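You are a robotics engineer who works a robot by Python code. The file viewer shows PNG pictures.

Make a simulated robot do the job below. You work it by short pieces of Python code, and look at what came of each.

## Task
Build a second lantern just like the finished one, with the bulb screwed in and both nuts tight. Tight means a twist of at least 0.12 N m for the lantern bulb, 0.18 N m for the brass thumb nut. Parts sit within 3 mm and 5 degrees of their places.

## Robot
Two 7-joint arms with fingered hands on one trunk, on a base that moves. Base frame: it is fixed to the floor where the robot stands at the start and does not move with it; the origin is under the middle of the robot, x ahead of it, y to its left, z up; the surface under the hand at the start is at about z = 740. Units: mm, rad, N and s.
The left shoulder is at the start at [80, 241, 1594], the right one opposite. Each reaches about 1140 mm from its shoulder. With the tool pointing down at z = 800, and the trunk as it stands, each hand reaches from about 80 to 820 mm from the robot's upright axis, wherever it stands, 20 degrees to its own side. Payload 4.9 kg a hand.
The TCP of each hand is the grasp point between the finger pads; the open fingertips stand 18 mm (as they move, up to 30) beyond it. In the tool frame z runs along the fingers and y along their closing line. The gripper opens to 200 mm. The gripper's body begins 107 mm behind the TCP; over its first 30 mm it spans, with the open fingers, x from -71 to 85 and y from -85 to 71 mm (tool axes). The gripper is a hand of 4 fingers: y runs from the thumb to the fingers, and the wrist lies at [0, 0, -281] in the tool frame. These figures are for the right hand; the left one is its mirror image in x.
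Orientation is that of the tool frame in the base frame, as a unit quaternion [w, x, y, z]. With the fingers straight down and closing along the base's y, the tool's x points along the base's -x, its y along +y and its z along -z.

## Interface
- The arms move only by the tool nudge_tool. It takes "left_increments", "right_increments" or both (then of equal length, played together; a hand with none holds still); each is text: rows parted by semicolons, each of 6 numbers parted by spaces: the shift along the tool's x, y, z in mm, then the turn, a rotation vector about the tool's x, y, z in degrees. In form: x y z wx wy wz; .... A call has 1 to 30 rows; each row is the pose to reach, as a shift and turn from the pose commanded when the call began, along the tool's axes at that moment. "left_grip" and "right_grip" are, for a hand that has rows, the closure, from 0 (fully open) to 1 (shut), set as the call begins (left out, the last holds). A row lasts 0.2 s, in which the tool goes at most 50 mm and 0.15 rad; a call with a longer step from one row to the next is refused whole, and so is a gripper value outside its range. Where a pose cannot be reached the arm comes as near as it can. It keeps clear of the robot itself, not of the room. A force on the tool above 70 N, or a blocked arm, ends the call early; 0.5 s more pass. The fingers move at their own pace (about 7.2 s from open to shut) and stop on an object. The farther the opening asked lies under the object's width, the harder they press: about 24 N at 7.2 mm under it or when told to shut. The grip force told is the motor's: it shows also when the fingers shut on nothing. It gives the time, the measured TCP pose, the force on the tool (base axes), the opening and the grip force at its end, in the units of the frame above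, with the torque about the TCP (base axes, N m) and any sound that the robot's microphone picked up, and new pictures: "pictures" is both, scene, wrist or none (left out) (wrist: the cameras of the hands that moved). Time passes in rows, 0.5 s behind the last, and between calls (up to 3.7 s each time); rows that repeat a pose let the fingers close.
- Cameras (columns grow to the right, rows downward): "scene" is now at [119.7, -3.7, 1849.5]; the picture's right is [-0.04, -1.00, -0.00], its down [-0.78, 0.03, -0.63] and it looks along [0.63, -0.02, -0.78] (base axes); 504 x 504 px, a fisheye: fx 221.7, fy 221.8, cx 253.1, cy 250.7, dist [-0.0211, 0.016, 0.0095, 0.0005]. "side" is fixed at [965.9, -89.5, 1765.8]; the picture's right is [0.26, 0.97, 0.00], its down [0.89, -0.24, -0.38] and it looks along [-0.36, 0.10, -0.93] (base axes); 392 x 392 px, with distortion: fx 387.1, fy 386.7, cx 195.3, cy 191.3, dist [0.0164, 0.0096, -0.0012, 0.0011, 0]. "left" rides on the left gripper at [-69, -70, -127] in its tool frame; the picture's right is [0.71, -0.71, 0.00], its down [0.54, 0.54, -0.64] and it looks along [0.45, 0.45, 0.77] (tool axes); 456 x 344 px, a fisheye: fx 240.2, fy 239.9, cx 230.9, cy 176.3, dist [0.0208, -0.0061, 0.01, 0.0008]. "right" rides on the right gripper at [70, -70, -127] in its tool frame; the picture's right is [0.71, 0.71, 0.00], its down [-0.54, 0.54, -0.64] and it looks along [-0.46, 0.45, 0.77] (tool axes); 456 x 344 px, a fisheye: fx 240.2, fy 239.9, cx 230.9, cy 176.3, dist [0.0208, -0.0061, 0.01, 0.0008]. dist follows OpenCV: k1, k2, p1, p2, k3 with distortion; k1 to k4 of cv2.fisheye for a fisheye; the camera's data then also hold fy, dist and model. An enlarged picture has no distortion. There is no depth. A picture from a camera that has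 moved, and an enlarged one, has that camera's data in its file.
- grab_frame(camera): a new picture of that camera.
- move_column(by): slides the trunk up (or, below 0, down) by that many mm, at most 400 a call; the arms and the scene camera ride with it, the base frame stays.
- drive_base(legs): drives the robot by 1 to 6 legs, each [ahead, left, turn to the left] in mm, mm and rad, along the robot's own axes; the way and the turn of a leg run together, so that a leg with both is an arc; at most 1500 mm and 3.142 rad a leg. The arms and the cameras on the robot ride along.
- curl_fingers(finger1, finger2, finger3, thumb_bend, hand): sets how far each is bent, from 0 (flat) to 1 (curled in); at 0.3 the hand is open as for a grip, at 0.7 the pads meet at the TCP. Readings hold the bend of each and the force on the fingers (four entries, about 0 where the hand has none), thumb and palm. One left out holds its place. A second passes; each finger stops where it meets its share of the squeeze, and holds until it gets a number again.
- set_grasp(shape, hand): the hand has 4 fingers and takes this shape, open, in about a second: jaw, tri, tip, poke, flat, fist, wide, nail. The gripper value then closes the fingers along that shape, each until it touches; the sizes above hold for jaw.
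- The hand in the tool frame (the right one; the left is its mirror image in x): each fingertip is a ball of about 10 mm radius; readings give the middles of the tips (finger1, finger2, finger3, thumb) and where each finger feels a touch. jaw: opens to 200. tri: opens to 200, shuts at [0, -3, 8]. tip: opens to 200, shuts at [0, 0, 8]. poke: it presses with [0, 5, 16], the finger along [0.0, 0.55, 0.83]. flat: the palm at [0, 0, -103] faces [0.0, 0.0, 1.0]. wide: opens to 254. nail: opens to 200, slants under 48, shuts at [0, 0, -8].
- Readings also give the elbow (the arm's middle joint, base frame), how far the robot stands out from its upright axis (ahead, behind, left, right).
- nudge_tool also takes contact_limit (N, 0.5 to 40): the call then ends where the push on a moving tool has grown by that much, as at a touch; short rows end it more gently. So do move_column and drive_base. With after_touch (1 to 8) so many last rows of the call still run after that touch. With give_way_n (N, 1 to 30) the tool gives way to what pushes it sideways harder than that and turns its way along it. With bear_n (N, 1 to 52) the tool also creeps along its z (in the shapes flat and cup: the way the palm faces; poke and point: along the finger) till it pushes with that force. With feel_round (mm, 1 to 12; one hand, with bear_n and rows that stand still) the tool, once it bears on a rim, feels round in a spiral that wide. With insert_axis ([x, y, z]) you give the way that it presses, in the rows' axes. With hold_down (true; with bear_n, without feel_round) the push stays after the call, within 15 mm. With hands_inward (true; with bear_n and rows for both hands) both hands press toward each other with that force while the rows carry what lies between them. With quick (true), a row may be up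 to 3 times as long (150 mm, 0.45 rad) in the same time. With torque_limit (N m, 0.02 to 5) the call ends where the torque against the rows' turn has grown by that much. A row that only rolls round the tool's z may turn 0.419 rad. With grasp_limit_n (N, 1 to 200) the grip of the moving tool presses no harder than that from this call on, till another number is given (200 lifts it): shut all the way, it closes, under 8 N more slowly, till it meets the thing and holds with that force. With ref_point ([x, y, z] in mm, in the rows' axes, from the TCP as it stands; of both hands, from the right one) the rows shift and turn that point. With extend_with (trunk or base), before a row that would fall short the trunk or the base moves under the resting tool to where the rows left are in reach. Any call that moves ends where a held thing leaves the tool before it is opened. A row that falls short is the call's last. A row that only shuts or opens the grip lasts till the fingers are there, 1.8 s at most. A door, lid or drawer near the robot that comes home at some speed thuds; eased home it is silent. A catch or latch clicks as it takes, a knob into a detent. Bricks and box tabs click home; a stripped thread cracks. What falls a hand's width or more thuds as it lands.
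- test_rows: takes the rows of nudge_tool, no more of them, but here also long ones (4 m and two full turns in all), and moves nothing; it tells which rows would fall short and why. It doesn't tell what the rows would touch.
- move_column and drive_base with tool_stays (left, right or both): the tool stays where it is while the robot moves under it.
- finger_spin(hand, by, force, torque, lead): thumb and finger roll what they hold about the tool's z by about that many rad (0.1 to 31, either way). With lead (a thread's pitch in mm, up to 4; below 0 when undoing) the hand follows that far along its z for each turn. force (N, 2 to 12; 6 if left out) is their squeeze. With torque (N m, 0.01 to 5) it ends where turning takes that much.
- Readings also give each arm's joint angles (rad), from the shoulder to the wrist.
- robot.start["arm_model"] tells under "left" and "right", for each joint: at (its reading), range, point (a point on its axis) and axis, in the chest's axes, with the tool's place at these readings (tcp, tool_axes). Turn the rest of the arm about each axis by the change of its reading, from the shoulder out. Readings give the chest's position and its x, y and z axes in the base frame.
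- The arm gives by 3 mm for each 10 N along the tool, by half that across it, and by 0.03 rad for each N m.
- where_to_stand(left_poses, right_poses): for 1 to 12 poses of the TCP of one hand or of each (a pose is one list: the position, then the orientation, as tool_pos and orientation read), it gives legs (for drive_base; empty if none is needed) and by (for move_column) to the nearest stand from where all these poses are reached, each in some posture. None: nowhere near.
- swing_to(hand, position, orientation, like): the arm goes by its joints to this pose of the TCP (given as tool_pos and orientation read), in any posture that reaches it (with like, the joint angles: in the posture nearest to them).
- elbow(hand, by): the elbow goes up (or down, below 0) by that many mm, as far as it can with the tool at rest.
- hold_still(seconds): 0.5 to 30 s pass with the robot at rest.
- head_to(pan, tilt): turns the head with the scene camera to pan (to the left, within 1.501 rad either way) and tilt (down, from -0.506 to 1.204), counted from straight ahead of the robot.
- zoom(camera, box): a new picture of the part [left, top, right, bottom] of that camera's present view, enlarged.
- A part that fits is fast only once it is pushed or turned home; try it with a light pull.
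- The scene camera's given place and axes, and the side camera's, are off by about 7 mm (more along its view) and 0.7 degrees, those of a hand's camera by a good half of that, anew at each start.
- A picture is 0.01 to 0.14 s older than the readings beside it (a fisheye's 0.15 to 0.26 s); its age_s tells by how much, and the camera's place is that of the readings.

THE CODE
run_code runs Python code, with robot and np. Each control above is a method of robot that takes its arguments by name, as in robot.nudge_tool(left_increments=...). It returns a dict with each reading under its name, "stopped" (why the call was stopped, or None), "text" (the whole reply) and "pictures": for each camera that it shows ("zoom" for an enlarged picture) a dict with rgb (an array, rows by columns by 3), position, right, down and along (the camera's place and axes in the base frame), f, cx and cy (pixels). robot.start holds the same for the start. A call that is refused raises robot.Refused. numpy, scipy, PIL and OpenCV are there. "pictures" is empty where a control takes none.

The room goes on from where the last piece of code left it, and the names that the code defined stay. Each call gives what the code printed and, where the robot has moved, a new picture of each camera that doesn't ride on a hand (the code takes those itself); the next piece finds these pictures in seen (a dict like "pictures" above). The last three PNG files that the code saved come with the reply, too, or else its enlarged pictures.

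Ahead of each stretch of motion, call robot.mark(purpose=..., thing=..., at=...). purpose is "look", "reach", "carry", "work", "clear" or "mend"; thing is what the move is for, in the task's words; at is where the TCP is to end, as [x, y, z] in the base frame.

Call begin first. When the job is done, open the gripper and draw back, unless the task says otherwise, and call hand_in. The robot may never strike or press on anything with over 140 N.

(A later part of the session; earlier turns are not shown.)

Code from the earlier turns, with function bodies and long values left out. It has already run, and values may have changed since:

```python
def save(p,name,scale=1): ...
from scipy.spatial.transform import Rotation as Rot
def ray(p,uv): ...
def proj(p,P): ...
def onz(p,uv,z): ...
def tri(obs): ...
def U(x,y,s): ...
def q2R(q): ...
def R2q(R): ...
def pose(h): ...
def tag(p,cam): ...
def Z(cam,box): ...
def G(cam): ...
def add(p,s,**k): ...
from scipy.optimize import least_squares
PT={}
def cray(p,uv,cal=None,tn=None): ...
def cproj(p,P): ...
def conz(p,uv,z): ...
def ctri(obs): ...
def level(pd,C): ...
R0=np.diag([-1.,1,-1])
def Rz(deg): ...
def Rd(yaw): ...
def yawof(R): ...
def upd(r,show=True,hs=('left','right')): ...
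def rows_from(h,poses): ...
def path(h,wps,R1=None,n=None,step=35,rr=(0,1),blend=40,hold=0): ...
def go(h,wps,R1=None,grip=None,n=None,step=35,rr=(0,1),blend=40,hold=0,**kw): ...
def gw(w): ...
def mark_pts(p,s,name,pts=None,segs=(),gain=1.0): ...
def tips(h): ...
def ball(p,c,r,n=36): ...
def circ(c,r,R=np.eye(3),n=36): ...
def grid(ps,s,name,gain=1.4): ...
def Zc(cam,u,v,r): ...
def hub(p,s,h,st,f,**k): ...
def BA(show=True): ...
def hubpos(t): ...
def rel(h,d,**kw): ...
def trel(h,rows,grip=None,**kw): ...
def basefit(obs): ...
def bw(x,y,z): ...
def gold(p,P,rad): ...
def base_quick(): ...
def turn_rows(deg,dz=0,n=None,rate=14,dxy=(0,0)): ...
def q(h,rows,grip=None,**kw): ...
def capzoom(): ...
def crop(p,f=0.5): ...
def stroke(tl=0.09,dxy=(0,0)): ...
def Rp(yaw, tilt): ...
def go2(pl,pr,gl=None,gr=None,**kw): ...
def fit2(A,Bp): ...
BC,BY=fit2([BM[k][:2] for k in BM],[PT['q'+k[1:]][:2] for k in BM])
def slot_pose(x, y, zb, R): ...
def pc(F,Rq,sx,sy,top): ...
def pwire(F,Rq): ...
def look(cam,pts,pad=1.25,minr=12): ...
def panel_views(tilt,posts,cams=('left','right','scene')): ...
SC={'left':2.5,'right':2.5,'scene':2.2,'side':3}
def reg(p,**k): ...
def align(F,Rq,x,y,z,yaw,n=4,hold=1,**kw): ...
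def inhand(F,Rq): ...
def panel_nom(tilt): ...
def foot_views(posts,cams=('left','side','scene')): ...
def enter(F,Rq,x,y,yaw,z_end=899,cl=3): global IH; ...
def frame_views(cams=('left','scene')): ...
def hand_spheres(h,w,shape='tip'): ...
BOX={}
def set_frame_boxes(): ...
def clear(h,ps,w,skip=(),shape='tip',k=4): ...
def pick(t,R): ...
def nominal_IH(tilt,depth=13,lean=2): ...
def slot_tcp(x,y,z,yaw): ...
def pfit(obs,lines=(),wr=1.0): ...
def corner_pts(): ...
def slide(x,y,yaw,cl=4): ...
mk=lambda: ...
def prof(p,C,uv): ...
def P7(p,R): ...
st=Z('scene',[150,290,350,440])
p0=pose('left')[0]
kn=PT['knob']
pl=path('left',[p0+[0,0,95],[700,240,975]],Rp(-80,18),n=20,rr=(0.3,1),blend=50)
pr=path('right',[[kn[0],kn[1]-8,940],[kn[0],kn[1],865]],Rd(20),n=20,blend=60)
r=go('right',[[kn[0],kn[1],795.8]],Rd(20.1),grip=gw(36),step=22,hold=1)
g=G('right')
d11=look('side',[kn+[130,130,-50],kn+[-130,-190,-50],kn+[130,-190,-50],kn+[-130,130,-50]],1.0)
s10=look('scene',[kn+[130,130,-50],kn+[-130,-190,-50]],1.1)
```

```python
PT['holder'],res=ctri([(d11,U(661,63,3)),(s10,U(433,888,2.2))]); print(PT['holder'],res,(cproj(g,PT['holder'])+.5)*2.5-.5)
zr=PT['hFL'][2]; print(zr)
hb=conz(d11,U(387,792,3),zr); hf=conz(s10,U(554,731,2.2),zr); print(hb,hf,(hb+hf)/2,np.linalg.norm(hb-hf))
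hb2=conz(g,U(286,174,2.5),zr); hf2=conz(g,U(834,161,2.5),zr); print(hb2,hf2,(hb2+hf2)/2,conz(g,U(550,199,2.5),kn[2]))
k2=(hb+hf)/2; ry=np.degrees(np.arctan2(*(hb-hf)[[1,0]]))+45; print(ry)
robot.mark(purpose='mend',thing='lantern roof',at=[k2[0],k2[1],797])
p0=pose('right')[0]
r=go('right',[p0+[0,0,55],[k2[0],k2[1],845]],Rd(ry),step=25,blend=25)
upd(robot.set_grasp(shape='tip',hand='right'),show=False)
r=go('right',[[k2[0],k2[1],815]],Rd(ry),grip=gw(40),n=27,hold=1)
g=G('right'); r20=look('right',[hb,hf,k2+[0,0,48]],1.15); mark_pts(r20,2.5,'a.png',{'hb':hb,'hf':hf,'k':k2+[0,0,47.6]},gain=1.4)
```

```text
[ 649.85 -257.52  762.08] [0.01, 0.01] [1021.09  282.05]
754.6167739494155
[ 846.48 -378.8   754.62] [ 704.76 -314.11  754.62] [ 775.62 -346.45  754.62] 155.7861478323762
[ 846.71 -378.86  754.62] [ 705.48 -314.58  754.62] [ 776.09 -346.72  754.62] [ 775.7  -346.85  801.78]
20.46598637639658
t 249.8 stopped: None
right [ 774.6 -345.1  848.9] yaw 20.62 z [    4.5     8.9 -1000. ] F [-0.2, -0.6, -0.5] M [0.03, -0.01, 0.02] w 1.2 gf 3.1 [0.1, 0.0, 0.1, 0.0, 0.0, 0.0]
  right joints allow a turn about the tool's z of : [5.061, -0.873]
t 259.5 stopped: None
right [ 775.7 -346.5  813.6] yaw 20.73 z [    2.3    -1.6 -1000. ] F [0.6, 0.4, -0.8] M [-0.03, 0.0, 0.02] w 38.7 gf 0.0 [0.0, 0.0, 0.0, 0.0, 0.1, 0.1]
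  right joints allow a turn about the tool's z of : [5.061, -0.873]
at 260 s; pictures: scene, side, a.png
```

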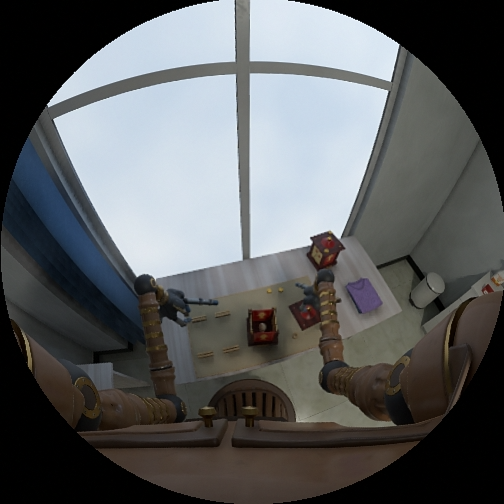

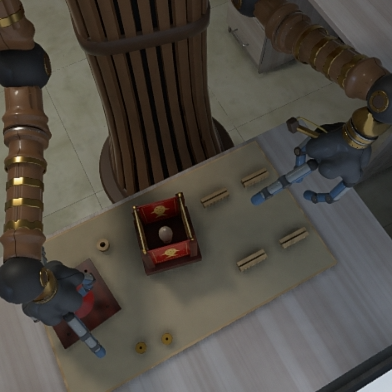

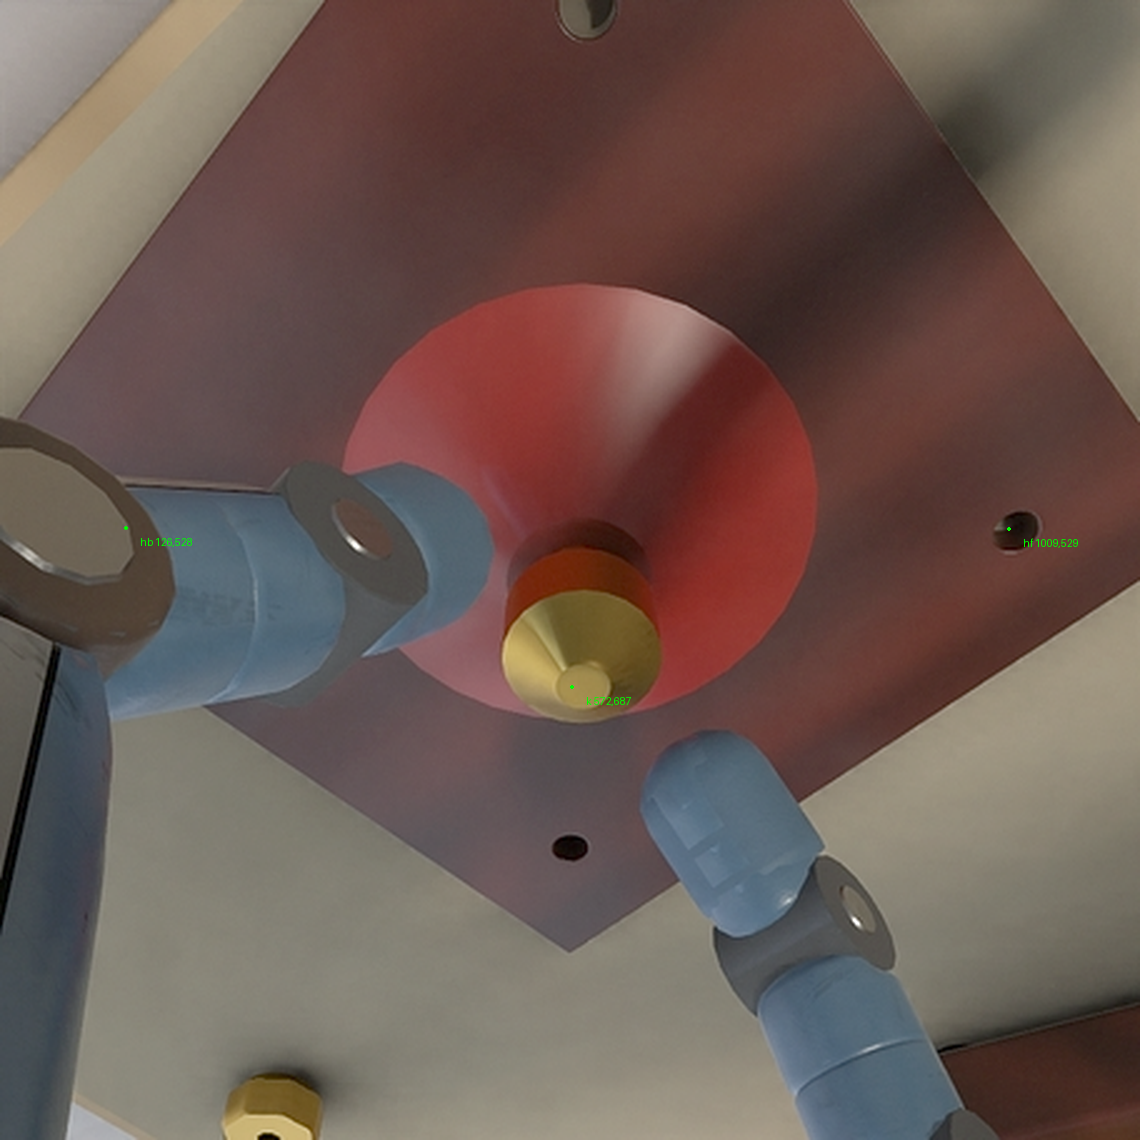

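```python
def body_fit(c0,R0_,obs,wr=1.0,wz=0.0):
    def get(x): return c0+x[:3],Rot.from_rotvec(x[3:]/100).as_matrix()@R0_
    def f(x):
        c,R=get(x); return np.concatenate([cproj(p,c+R@np.array(m,float))-U(*uv,SC[p['cam']]) for p,m,uv in obs]+[wr*x[3:5],[wz*x[2]]])
    s=least_squares(f,np.zeros(6),loss='soft_l1'); print('res',s.fun.round(1)); return get(s.x)
KH=kn[2]-zr
c,Rr=body_fit(k2,Rz(ry),[(r20,(0,0,KH),(583,686)),(r20,(-55,55,0),(1017,531)),(r20,(55,55,0),(570,848)),(r20,(-55,-55,0),(586,8))],wr=3)
p,R=pose('right'); kt=R.T@(c+[0,0,KH-12.5]-p); print(c,kt)
r=trel('right',[[kt[0]*a,kt[1]*a,(kt[2]-8)*b_] for a,b_ in((.4,.15),(.8,.45),(1,.75),(1,.93),(1,1),(1,1))],grip=gw(32))
r21=look('right',[hb,hf,k2+[0,0,48]],1.15); p,R=pose('right'); mark_pts(r21,2.5,'a.png',{'hf':hf,'axis':p+R@[0,0,-4.5]},gain=1.4)
```

```text
res [-0.1  0.5 -0.7  0.1  0.6 -0.3  0.2 -0.4  0.2 -0.1 -0. ]
[ 774.43 -345.04  754.02] [ 0.71  1.87 24.91]
t 261.2 stopped: None
right [ 774.7 -344.5  797.2] yaw 20.73 z [    2.7    -3.6 -1000. ] F [0.2, -0.3, 3.7] M [0.01, -0.02, 0.01] w 32.7 gf 5.6 [0.1, 3.8, 0.1, 0.0, 3.6, 0.0]
  right_touch : [None, [-0.6, 10.6, 5.4], None, [-1.1, -13.6, 5.4]]
  right joints allow a turn about the tool's z of : [5.061, -0.873]
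at 261 s; pictures: scene, side, a.png
```

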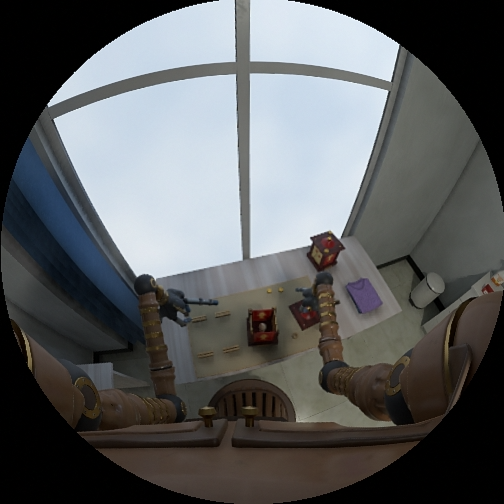

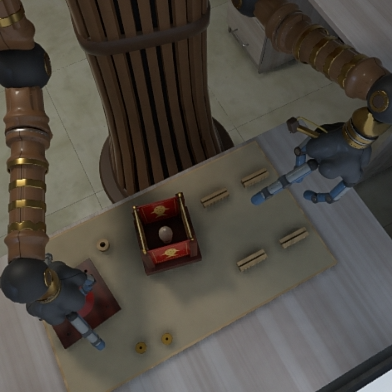

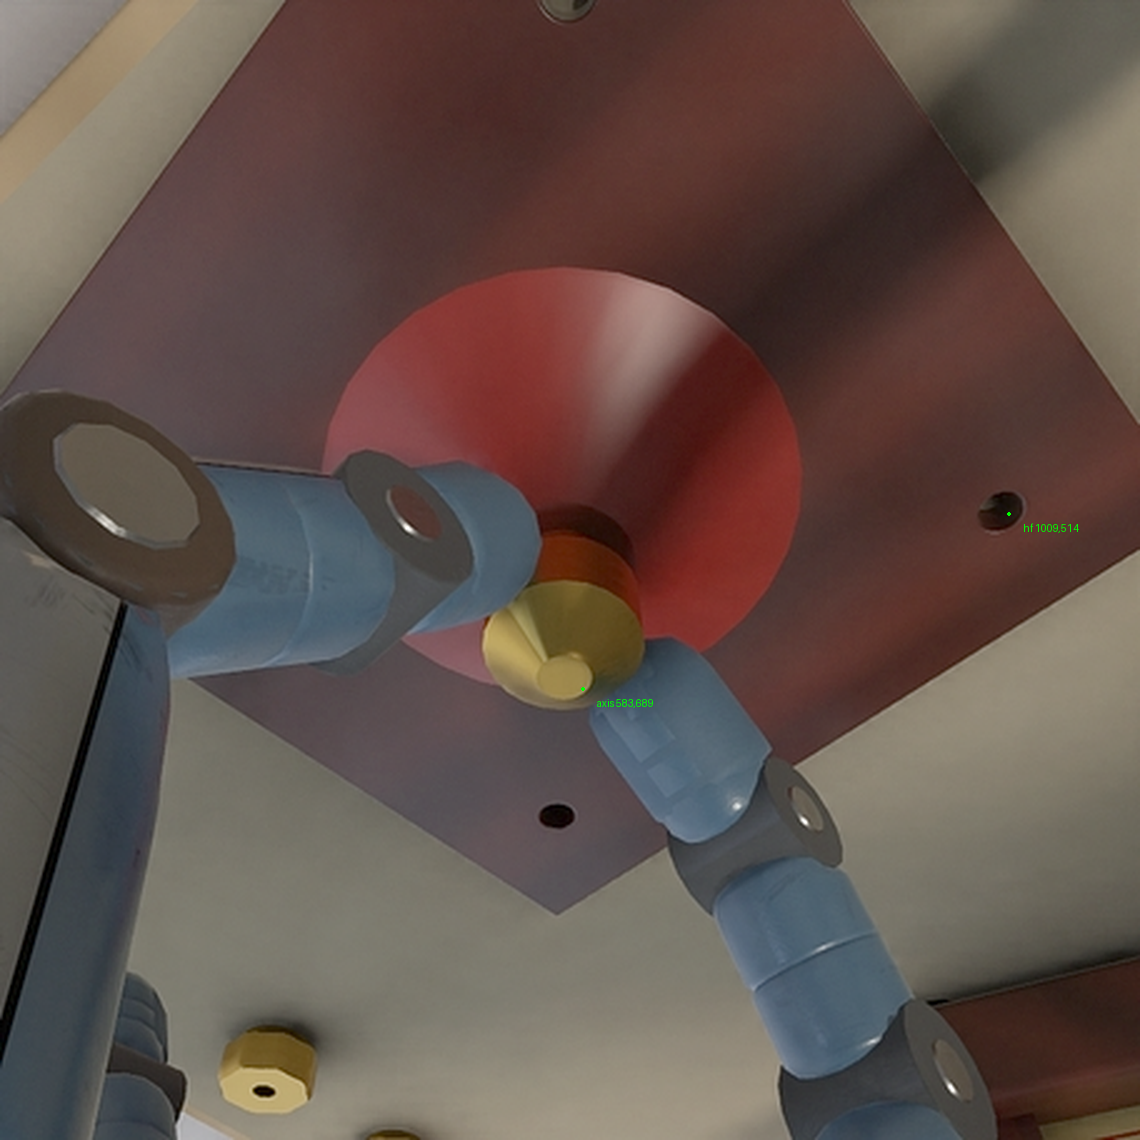

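```python
print(r['right_fingertips'],r['right_bend'])
r=q('right',[[0,0,0]],grip=1,grasp_limit_n=12); print(r['right_fingertips'],r['right_finger_force'])
r22=look('right',[hb,hf,k2+[0,0,48]],1.15); p,R=pose('right'); mark_pts(r22,2.5,'a.png',{'hf':hf,'axis':p+R@[0,0,-4.5]},gain=1.4)
```

```text
[[127.2, 0.1, 2.1], [-0.1, 19.0, 4.9], [-125.4, 0.3, 1.5], [0.2, -20.4, 5.3]] [0.18, 0.68, 0.19, 0.64]
t 261.9 [ 774.5 -344.4  796.7] yaw 20.7 F [-0.5, 0.3, 2.2] M [0.0, 0.01, 0.01] w 30.7 [7.2, 7.4] [[-1.6, 11.2, 4.9], [-0.5, -12.6, 6.1]]  []
[[118.7, 0.1, 5.0], [0.1, 17.6, 4.6], [-120.0, 0.9, 5.1], [0.0, -20.6, 6.4]] 11.6
at 262 s; pictures: scene, side, a.png
```

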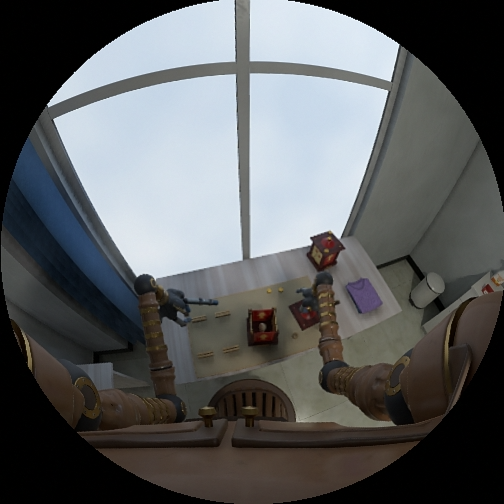

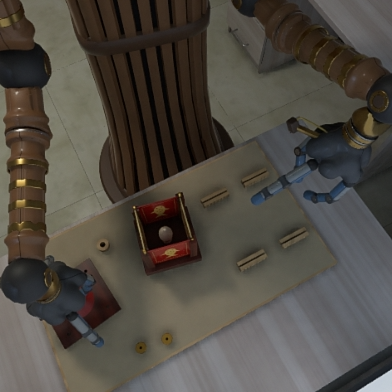

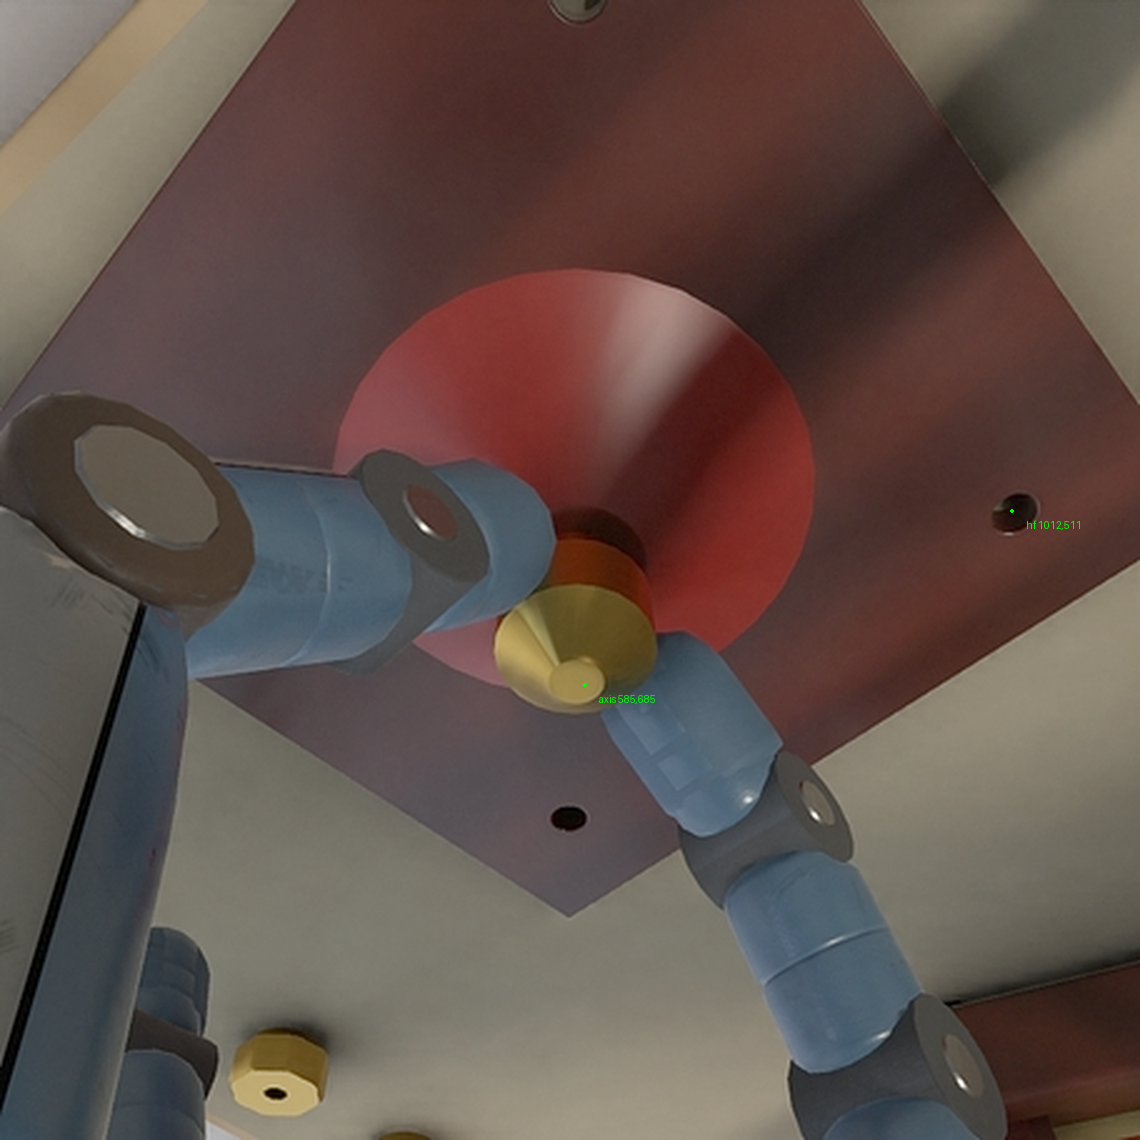

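```python
robot.mark(purpose='carry',thing='lantern roof',at=list(bw(0,0,960)))
r=rel('right',[0,0,40],n=6)
print(r['right_fingertips'])
def roof_nom():
    p,R=pose('right'); return p+R@RH[0],R@RH[1]
RH=(np.array([0,0,42.5]),R0.copy())
def roof_view(cam='right',name='a.png'):
    c,Rr=roof_nom(); H={'h%+d%+d'%(a,b_):c+Rr@[55*a,55*b_,0] for a in(-1,1) for b_ in(-1,1)}; H['k']=c+Rr@[0,0,KH]
    v=look(cam,list(H.values()),1.2 if cam=='right' else 1.6); mark_pts(v,SC[cam],name,H,gain=1.5); return v
r23=roof_view()
```

```text
t 263.1 stopped: stopped in row 5 (right hand): the held thing left the tool; the commanded pose is now the measured one
right [ 772.6 -344.6  829.4] yaw 20.62 z [    4.3    -1.3 -1000. ] F [0.6, 0.1, 0.1] M [-0.01, 0.03, 0.03] w 22.4 gf 0.0 [0.1, 0.0, 0.1, 0.1, 0.1, 0.0]
  right joints allow a turn about the tool's z of : [5.061, -0.873]
  stopped in row 5 (right hand) : the held thing left the tool; the commanded pose is now the measured one
[[135.7, 0.1, -5.9], [0.2, 18.7, 7.3], [-136.8, -0.2, -6.5], [-0.2, -19.2, 7.9]]
at 263 s; pictures: scene, side, a.png
```

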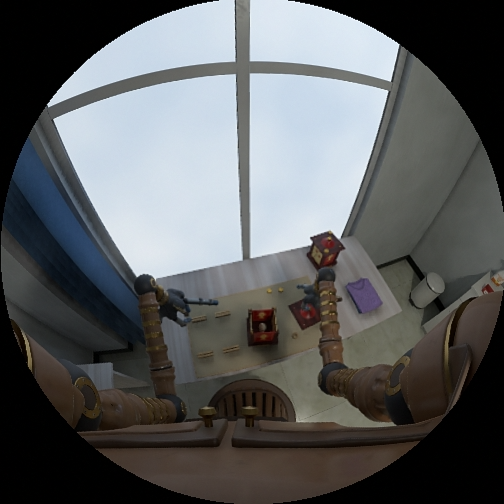

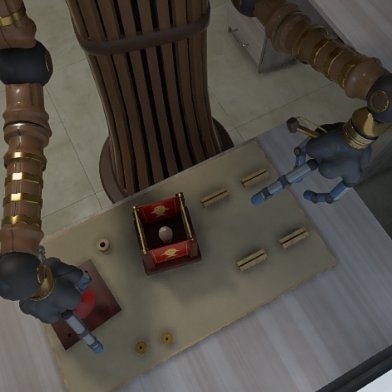

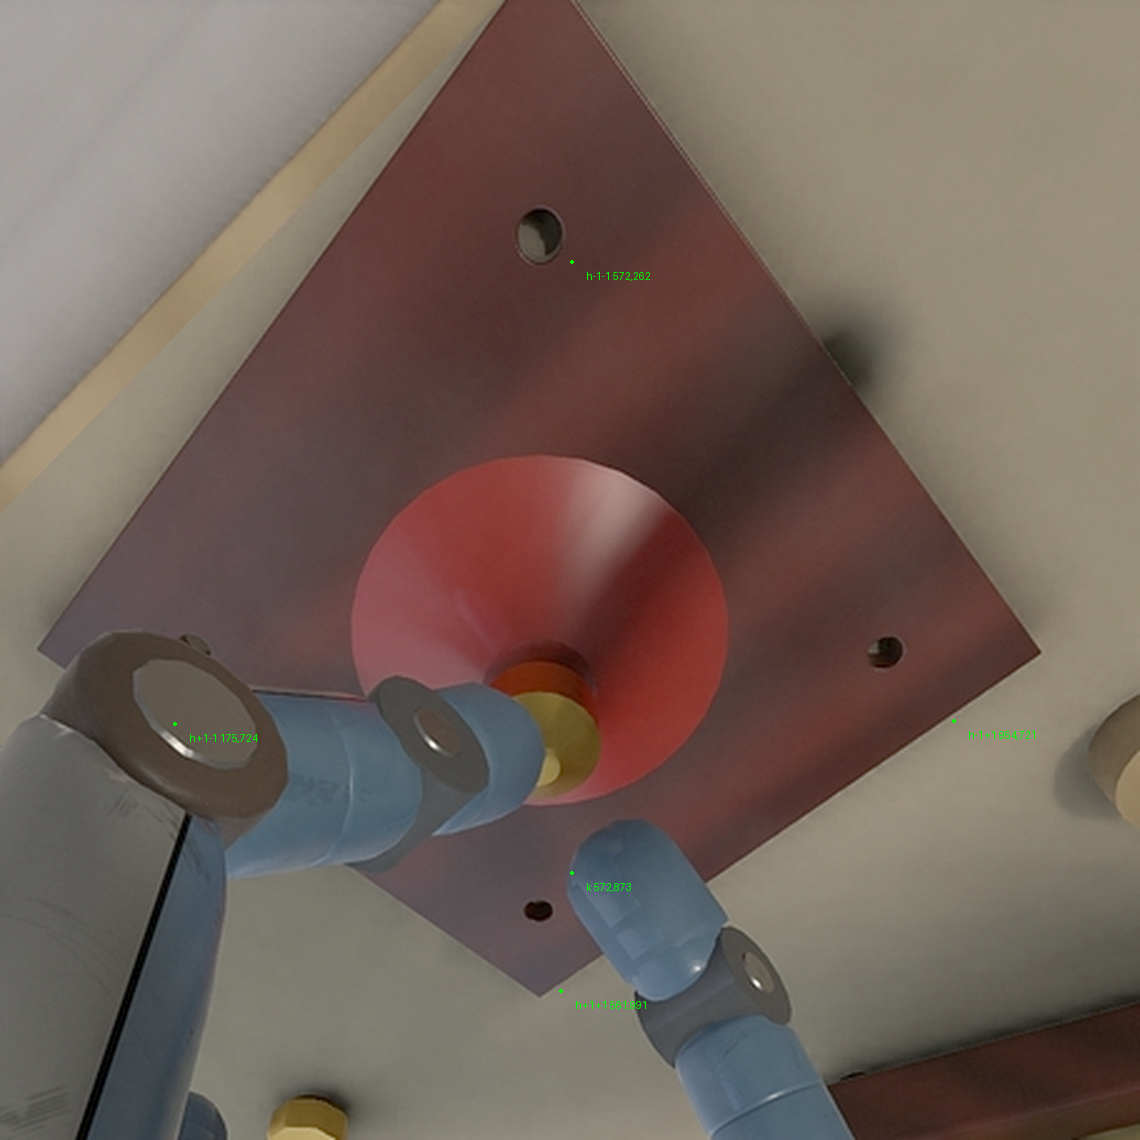

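```python
c,Rr=body_fit(k2,Rz(ry),[(r23,(-55,55,0),(885,652)),(r23,(55,55,0),(538,910)),(r23,(-55,-55,0),(540,235)),(r23,(-80,80,0),(1042,653)),(r23,(80,80,0),(539,997)),(r23,(80,-80,0),(37,649))][:3],wr=5,wz=1)
print(c,np.degrees(Rot.from_matrix(Rr).as_rotvec()),[Rr.T@(conz(r23,U(*uv,2.5),c[2])-c) for uv in((1042,653),(539,997),(37,649))])
ry=np.degrees(Rot.from_matrix(Rr).as_rotvec())[2]; k2=c.copy()
robot.mark(purpose='mend',thing='lantern roof',at=[c[0],c[1],791])
r=go('right',[[c[0],c[1],822],[c[0],c[1],792]],Rd(ry),grip=gw(48),n=8,blend=8,hold=2)
print(r['right_fingertips'])
RH=(np.array([0,0,37.4]),R0.copy()); r24=roof_view()
```

```text
res [-0.3 -0.1  0.2 -0.6  0.1  0.2  0.1 -0.   0.7]
[ 777.61 -346.6   755.35] [ 0.01 -0.   20.29] [array([-80.11,  80.27,  -0.01]), array([80.07, 80.42, -0.02]), array([ 79.74, -79.69,   0.01])]
t 265.4 stopped: None
right [ 778.3 -347.9  793.5] yaw 20.15 z [   -3.9    -0.7 -1000. ] F [-0.2, -0.6, -0.7] M [0.01, -0.01, -0.05] w 47.5 gf 0.2 [0.1, 0.1, 0.1, 0.0, 0.1, 0.1]
  left_mean force : [-0.35, -0.04, 0.22]
  right_mean force : [0.23, 0.2, -0.1]
  right joints allow a turn about the tool's z of : [5.061, -0.873]
[[145.8, 0.6, -13.0], [0.5, 32.9, 7.5], [-145.8, -0.2, -13.0], [0.5, -33.6, 8.0]]
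at 265 s; pictures: scene, side, a.png
```

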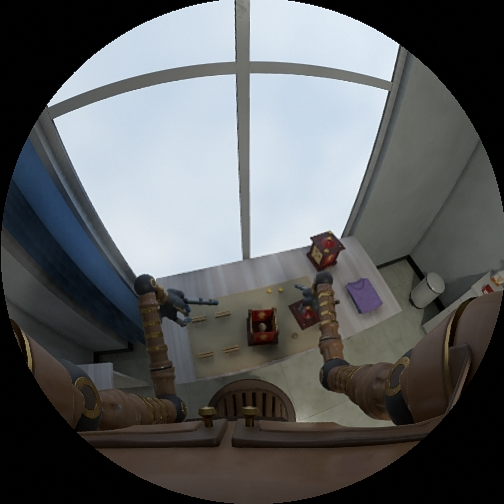

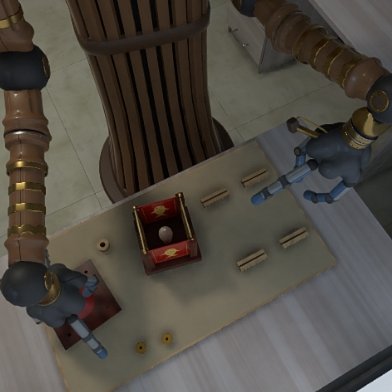

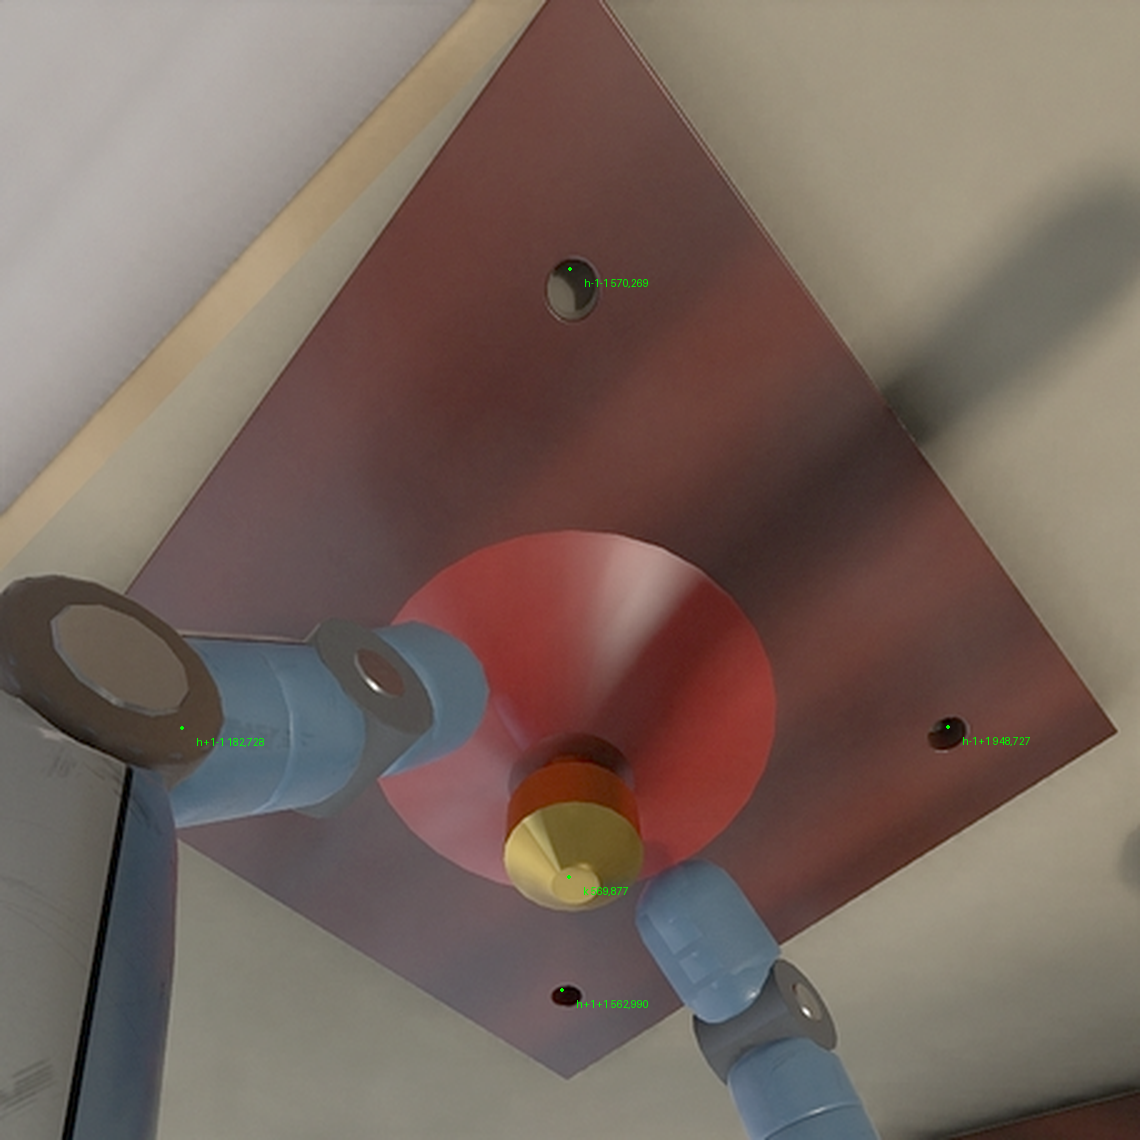

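```python
c,Rr=body_fit(k2,Rz(ry),[(r24,(-55,55,0),(948,733)),(r24,(55,55,0),(566,996)),(r24,(-55,-55,0),(572,289)),(r24,(-80,80,0),(1118,732)),(r24,(80,80,0),(567,1080)),(r24,(0,0,KH),(575,886))],wr=1)
p,R=pose('right'); kt=R.T@(c+Rr@[0,0,30]-p); print(c,kt)
for nm,uv in(('shoulder near',(573,802)),('lower near',(573,762)),('shoulder far',(574,911))):
    o,dv=cray(r24,U(*uv,2.5))
    for rad in(12,):
        ts=np.roots([dv[:2]@dv[:2],2*(o-c)[:2]@dv[:2],(o-c)[:2]@(o-c)[:2]-rad**2]); print(nm,[(o+t*dv-c)[2].round(1) for t in sorted(ts)])
print('dia',np.linalg.norm(conz(r24,U(505,856,2.5),c[2]+40)-conz(r24,U(643,856,2.5),c[2]+40)),'hole',np.linalg.norm(conz(r24,U(546,289,2.5),c[2])-conz(r24,U(598,289,2.5),c[2])))
for pic,th,f2 in((r22,(430,512),(816,800)),(r23,(437,731),(758,971)),(r24,(380,673),(807,1000))):
    print([hubpos((pic,U(*uv,2.5),'right','c',f,'D')) for f,uv in(('th',th),('f2',f2))])
```

```text
res [-0.4  0.2  0.3 -0.2 -0.   0.   0.4 -0.1 -0.3  0.1 -0.  -0.1 -0.1 -0.3
  0. ]
[ 778.5  -345.25  755.36] [-1.08  2.48  8.13]
shoulder near [np.float64(40.2), np.float64(6.2)]
lower near [np.float64(28.2), np.float64(-9.0)]
shoulder far [np.float64(66.7), np.float64(40.1)]
dia 23.677909626975257 hole 7.825356376785466
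[array([  9.82, -36.66, -11.73]), array([ 9.82, 41.53, -5.77])]
[array([  9.82, -36.32, -14.52]), array([ 9.82, 35.49, -9.25])]
[array([  9.82, -45.69, -14.57]), array([ 9.82, 53.61, -8.63])]
at 265 s; pictures: none, as the robot has not moved
```

```python
r=trel('right',[[-0.8,1.4,1.2],[-1.4,2.4,2.0],[-1.4,2.4,2.0]])
r=q('right',[[0,0,0]],grip=1,grasp_limit_n=14); print(r['right_fingertips'],r['right_finger_force'])
RH=(np.array([0,0,36]),R0.copy()); r25=roof_view()
```

```text
t 266.2 stopped: None
right [ 778.  -345.7  790.9] yaw 20.15 z [   -1.6    -2.3 -1000. ] F [0.0, 0.3, -0.3] M [0.01, 0.01, -0.01] w 47.5 gf 0.0 [0.0, 0.1, 0.1, 0.0, 0.0, 0.0]
  right joints allow a turn about the tool's z of : [5.061, -0.873]
t 268.1 [ 778.  -345.1  789.8] yaw 20.1 F [0.4, 0.3, -0.5] M [0.12, 0.05, 0.02] w 19.0 [13.6, 11.4] [[1.2, 13.9, 11.5], [1.5, -11.8, 5.4]]  []
[[134.1, -0.5, -3.7], [0.5, 17.6, 7.9], [-133.7, 0.2, -3.4], [-0.2, -17.7, 7.6]] 14.2
at 268 s; pictures: scene, side, a.png
```

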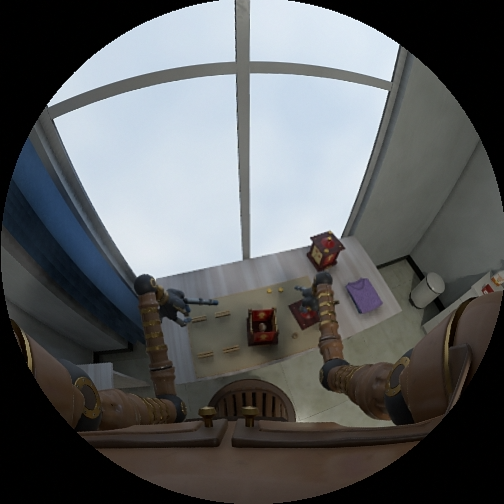

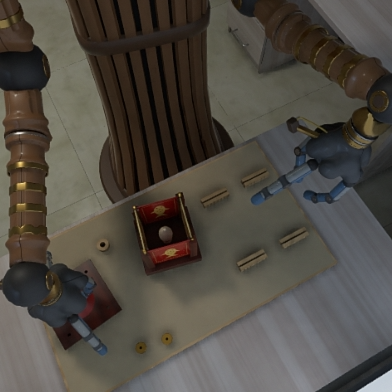

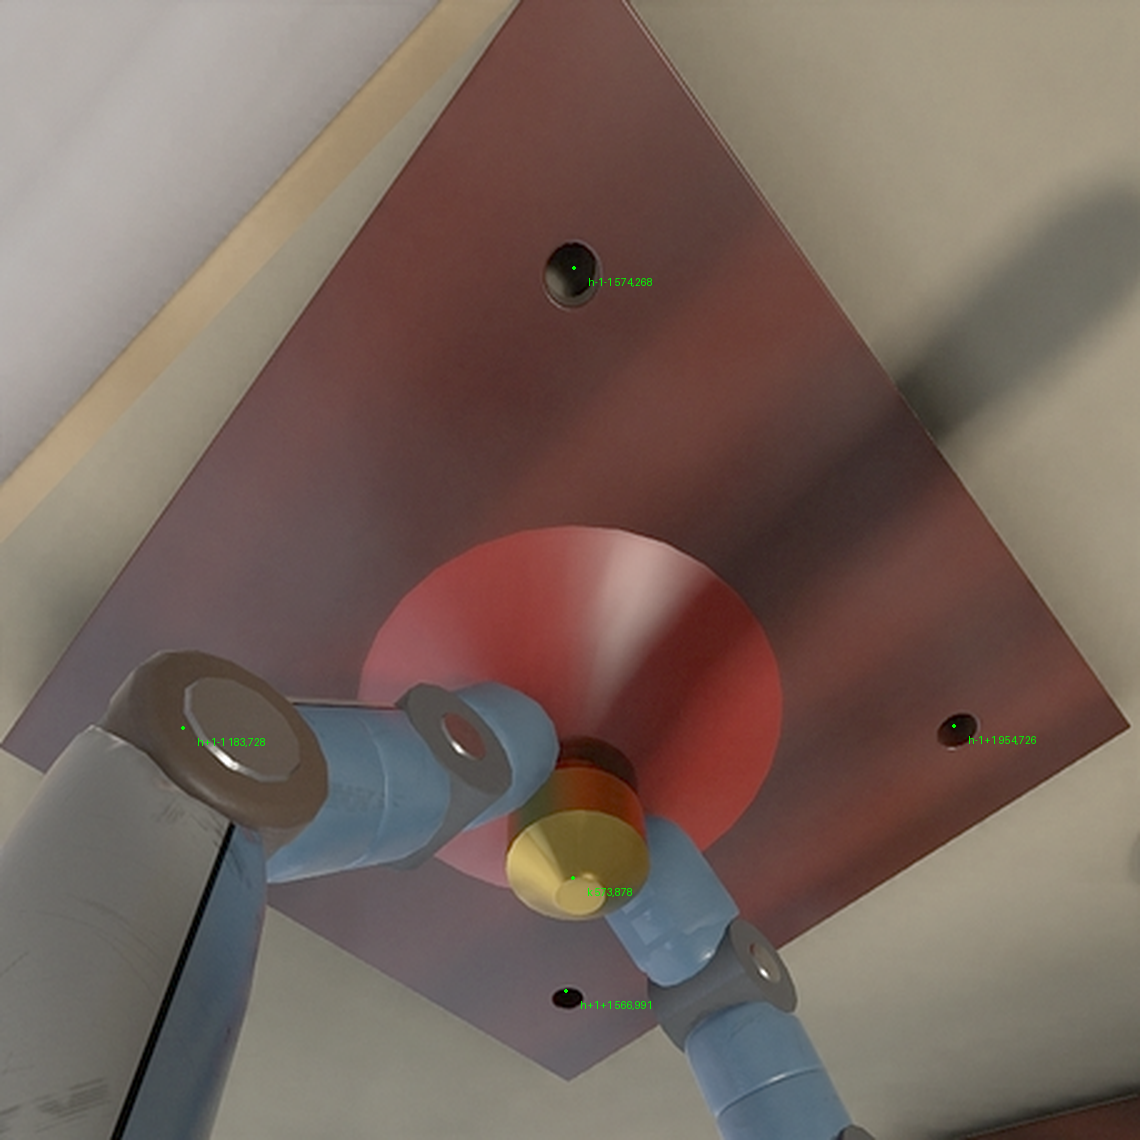

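```python
robot.mark(purpose='carry',thing='lantern roof',at=list(bw(0,0,954)))
r=rel('right',[0,0,35],n=8)
print(r['right_fingertips']); r26=roof_view()
```

```text
t 270.1 stopped: None
right [ 779.2 -343.6  825.7] yaw 20.15 z [   -1.6    -2.3 -1000. ] F [-0.2, 0.4, -2.1] M [-0.03, -0.02, -0.02] w 19.0 gf 14.7 [0.1, 12.2, 0.0, 0.0, 11.6, 0.0]
  right_touch : [None, [1.1, 13.2, 9.1], None, [0.9, -14.0, 5.3]]
  right joints allow a turn about the tool's z of : [5.061, -0.873]
[[116.4, 0.6, 6.8], [0.5, 17.6, 7.9], [-116.1, -0.1, 6.6], [-0.3, -18.3, 7.4]]
at 270 s; pictures: scene, side, a.png
```

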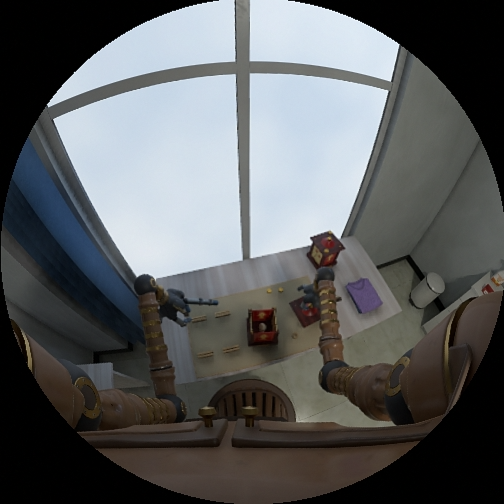

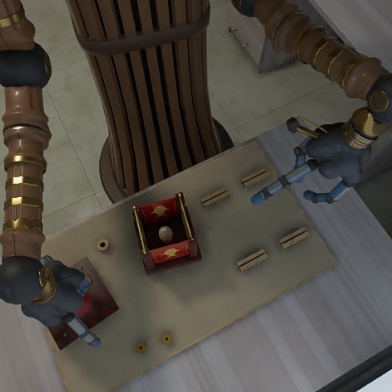

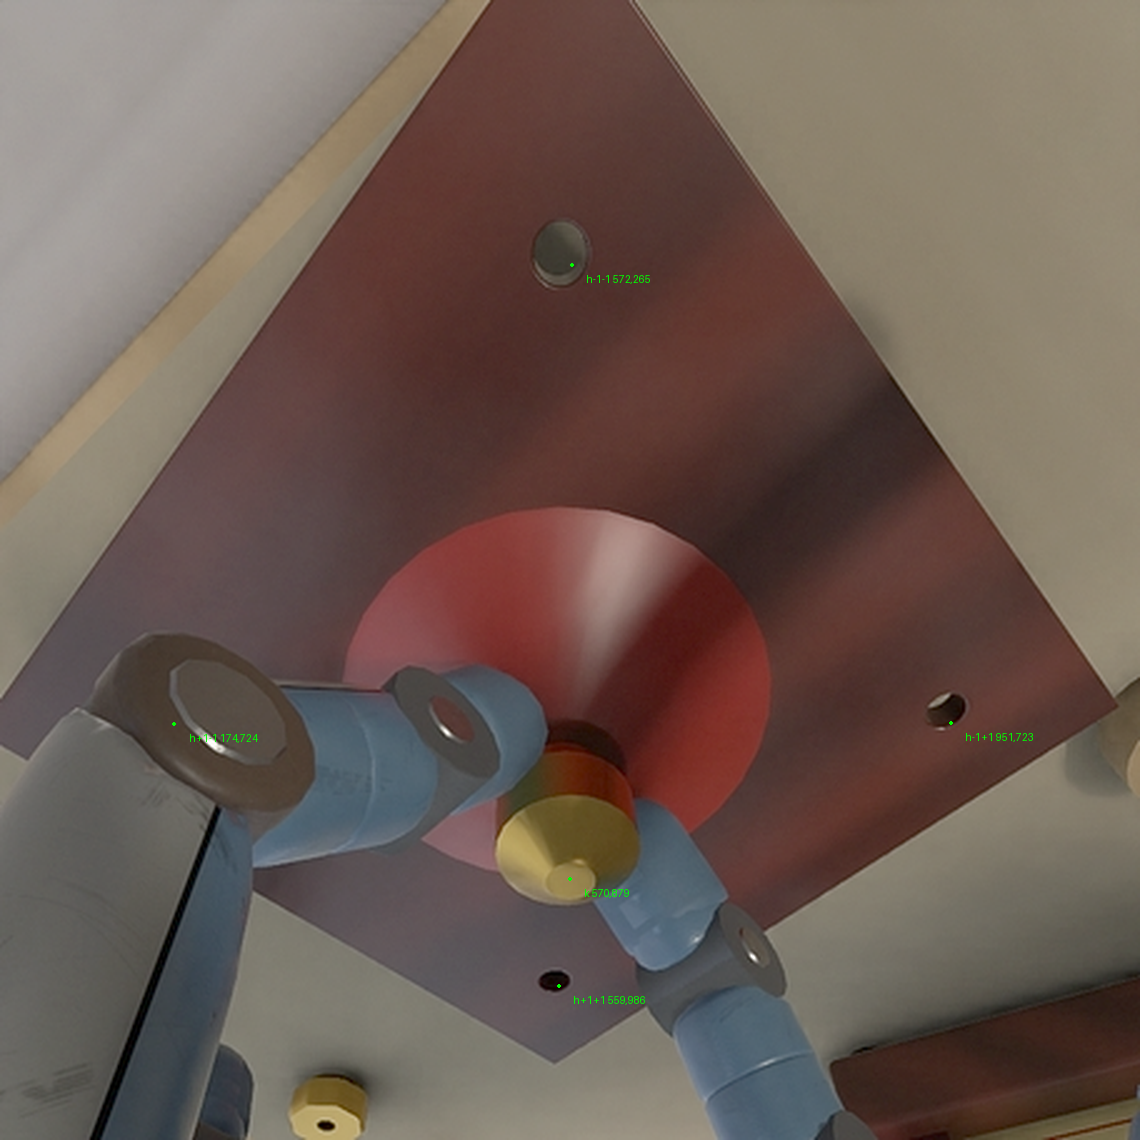

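```python
c0,Rr0=roof_nom()
c,Rr=body_fit(c0,Rr0,[(r26,(-55,55,0),(946,711)),(r26,(55,55,0),(554,981)),(r26,(-55,-55,0),(561,254)),(r26,(-80,80,0),(1119,705)),(r26,(80,80,0),(555,1064)),(r26,(0,0,KH),(571,882))],wr=0.02)
p,R=pose('right'); RH=(R.T@(c-p),R.T@Rr); print(RH[0],np.degrees(Rot.from_matrix(RH[1]@R0).as_rotvec()))
def roof_tcp(z):
    R=Rz(BY+90)@RH[1].T; return bw(0,0,z)-R@RH[0],R
hv,Rs=roof_tcp(949)
pr=path('right',[[p[0],p[1],1005],[hv[0],hv[1],1005],hv],Rs,n=28,rr=(0.1,0.85),blend=60,hold=2)
print([ (round((pp+RR@RH[0])[2]-8), round(np.linalg.norm((pp-PT['qBR'])[:2]))) for pp,RR in pr][8:20])
t=robot.test_rows(right_increments=rows_from('right',pr))['text']; print(t)
if t.startswith('every'):
    r=upd(robot.nudge_tool(right_increments=rows_from('right',pr)),hs=('right',)); print(r['right_joint angles'])
    r27=roof_view(); d12=roof_view('side','b.png'); s11=roof_view('scene','c.png')
```

```text
res [-0.2 -0.3  0.3 -0.2 -0.2  0.   0.2  0.4 -0.4  0.2  0.2 -0.  -0.1 -0.
  0. ]
[ 0.3  -2.26 34.4 ] [ 2.33 -0.46 -0.26]
[(891, 203), (912, 203), (934, 198), (952, 184), (961, 163), (963, 140), (963, 117), (963, 95), (963, 74), (963, 55), (963, 40), (963, 33)]
every row is in reach
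right fingertips at the last pose, as now bent (base frame): [[683.0, -206.0, 979.0], [664.0, -90.0, 976.0], [682.0, 26.0, 976.0], [700.0, -90.0, 976.0]]
t 276.9 stopped: None
right [682.6 -89.9 984.8] yaw 89.99 z [ -43.8   -7.1 -999. ] F [0.7, -0.7, -2.8] M [0.03, 0.0, 0.0] w 19.0 gf 14.2 [0.0, 12.3, 0.0, 0.0, 11.5, 0.0]
  left_mean force : [0.06, 0.0, -0.13]
  right_mean force : [0.32, 0.04, -1.97]
  right_touch : [None, [1.4, 13.2, 8.1], None, [0.6, -13.1, 5.8]]
  right joints allow a turn about the tool's z of : [6.283, -1.571]
[1.002, 0.562, -1.794, 1.969, 0.592, -1.82, -2.166]
at 277 s; pictures: scene, side, a.png, b.png, c.png
```

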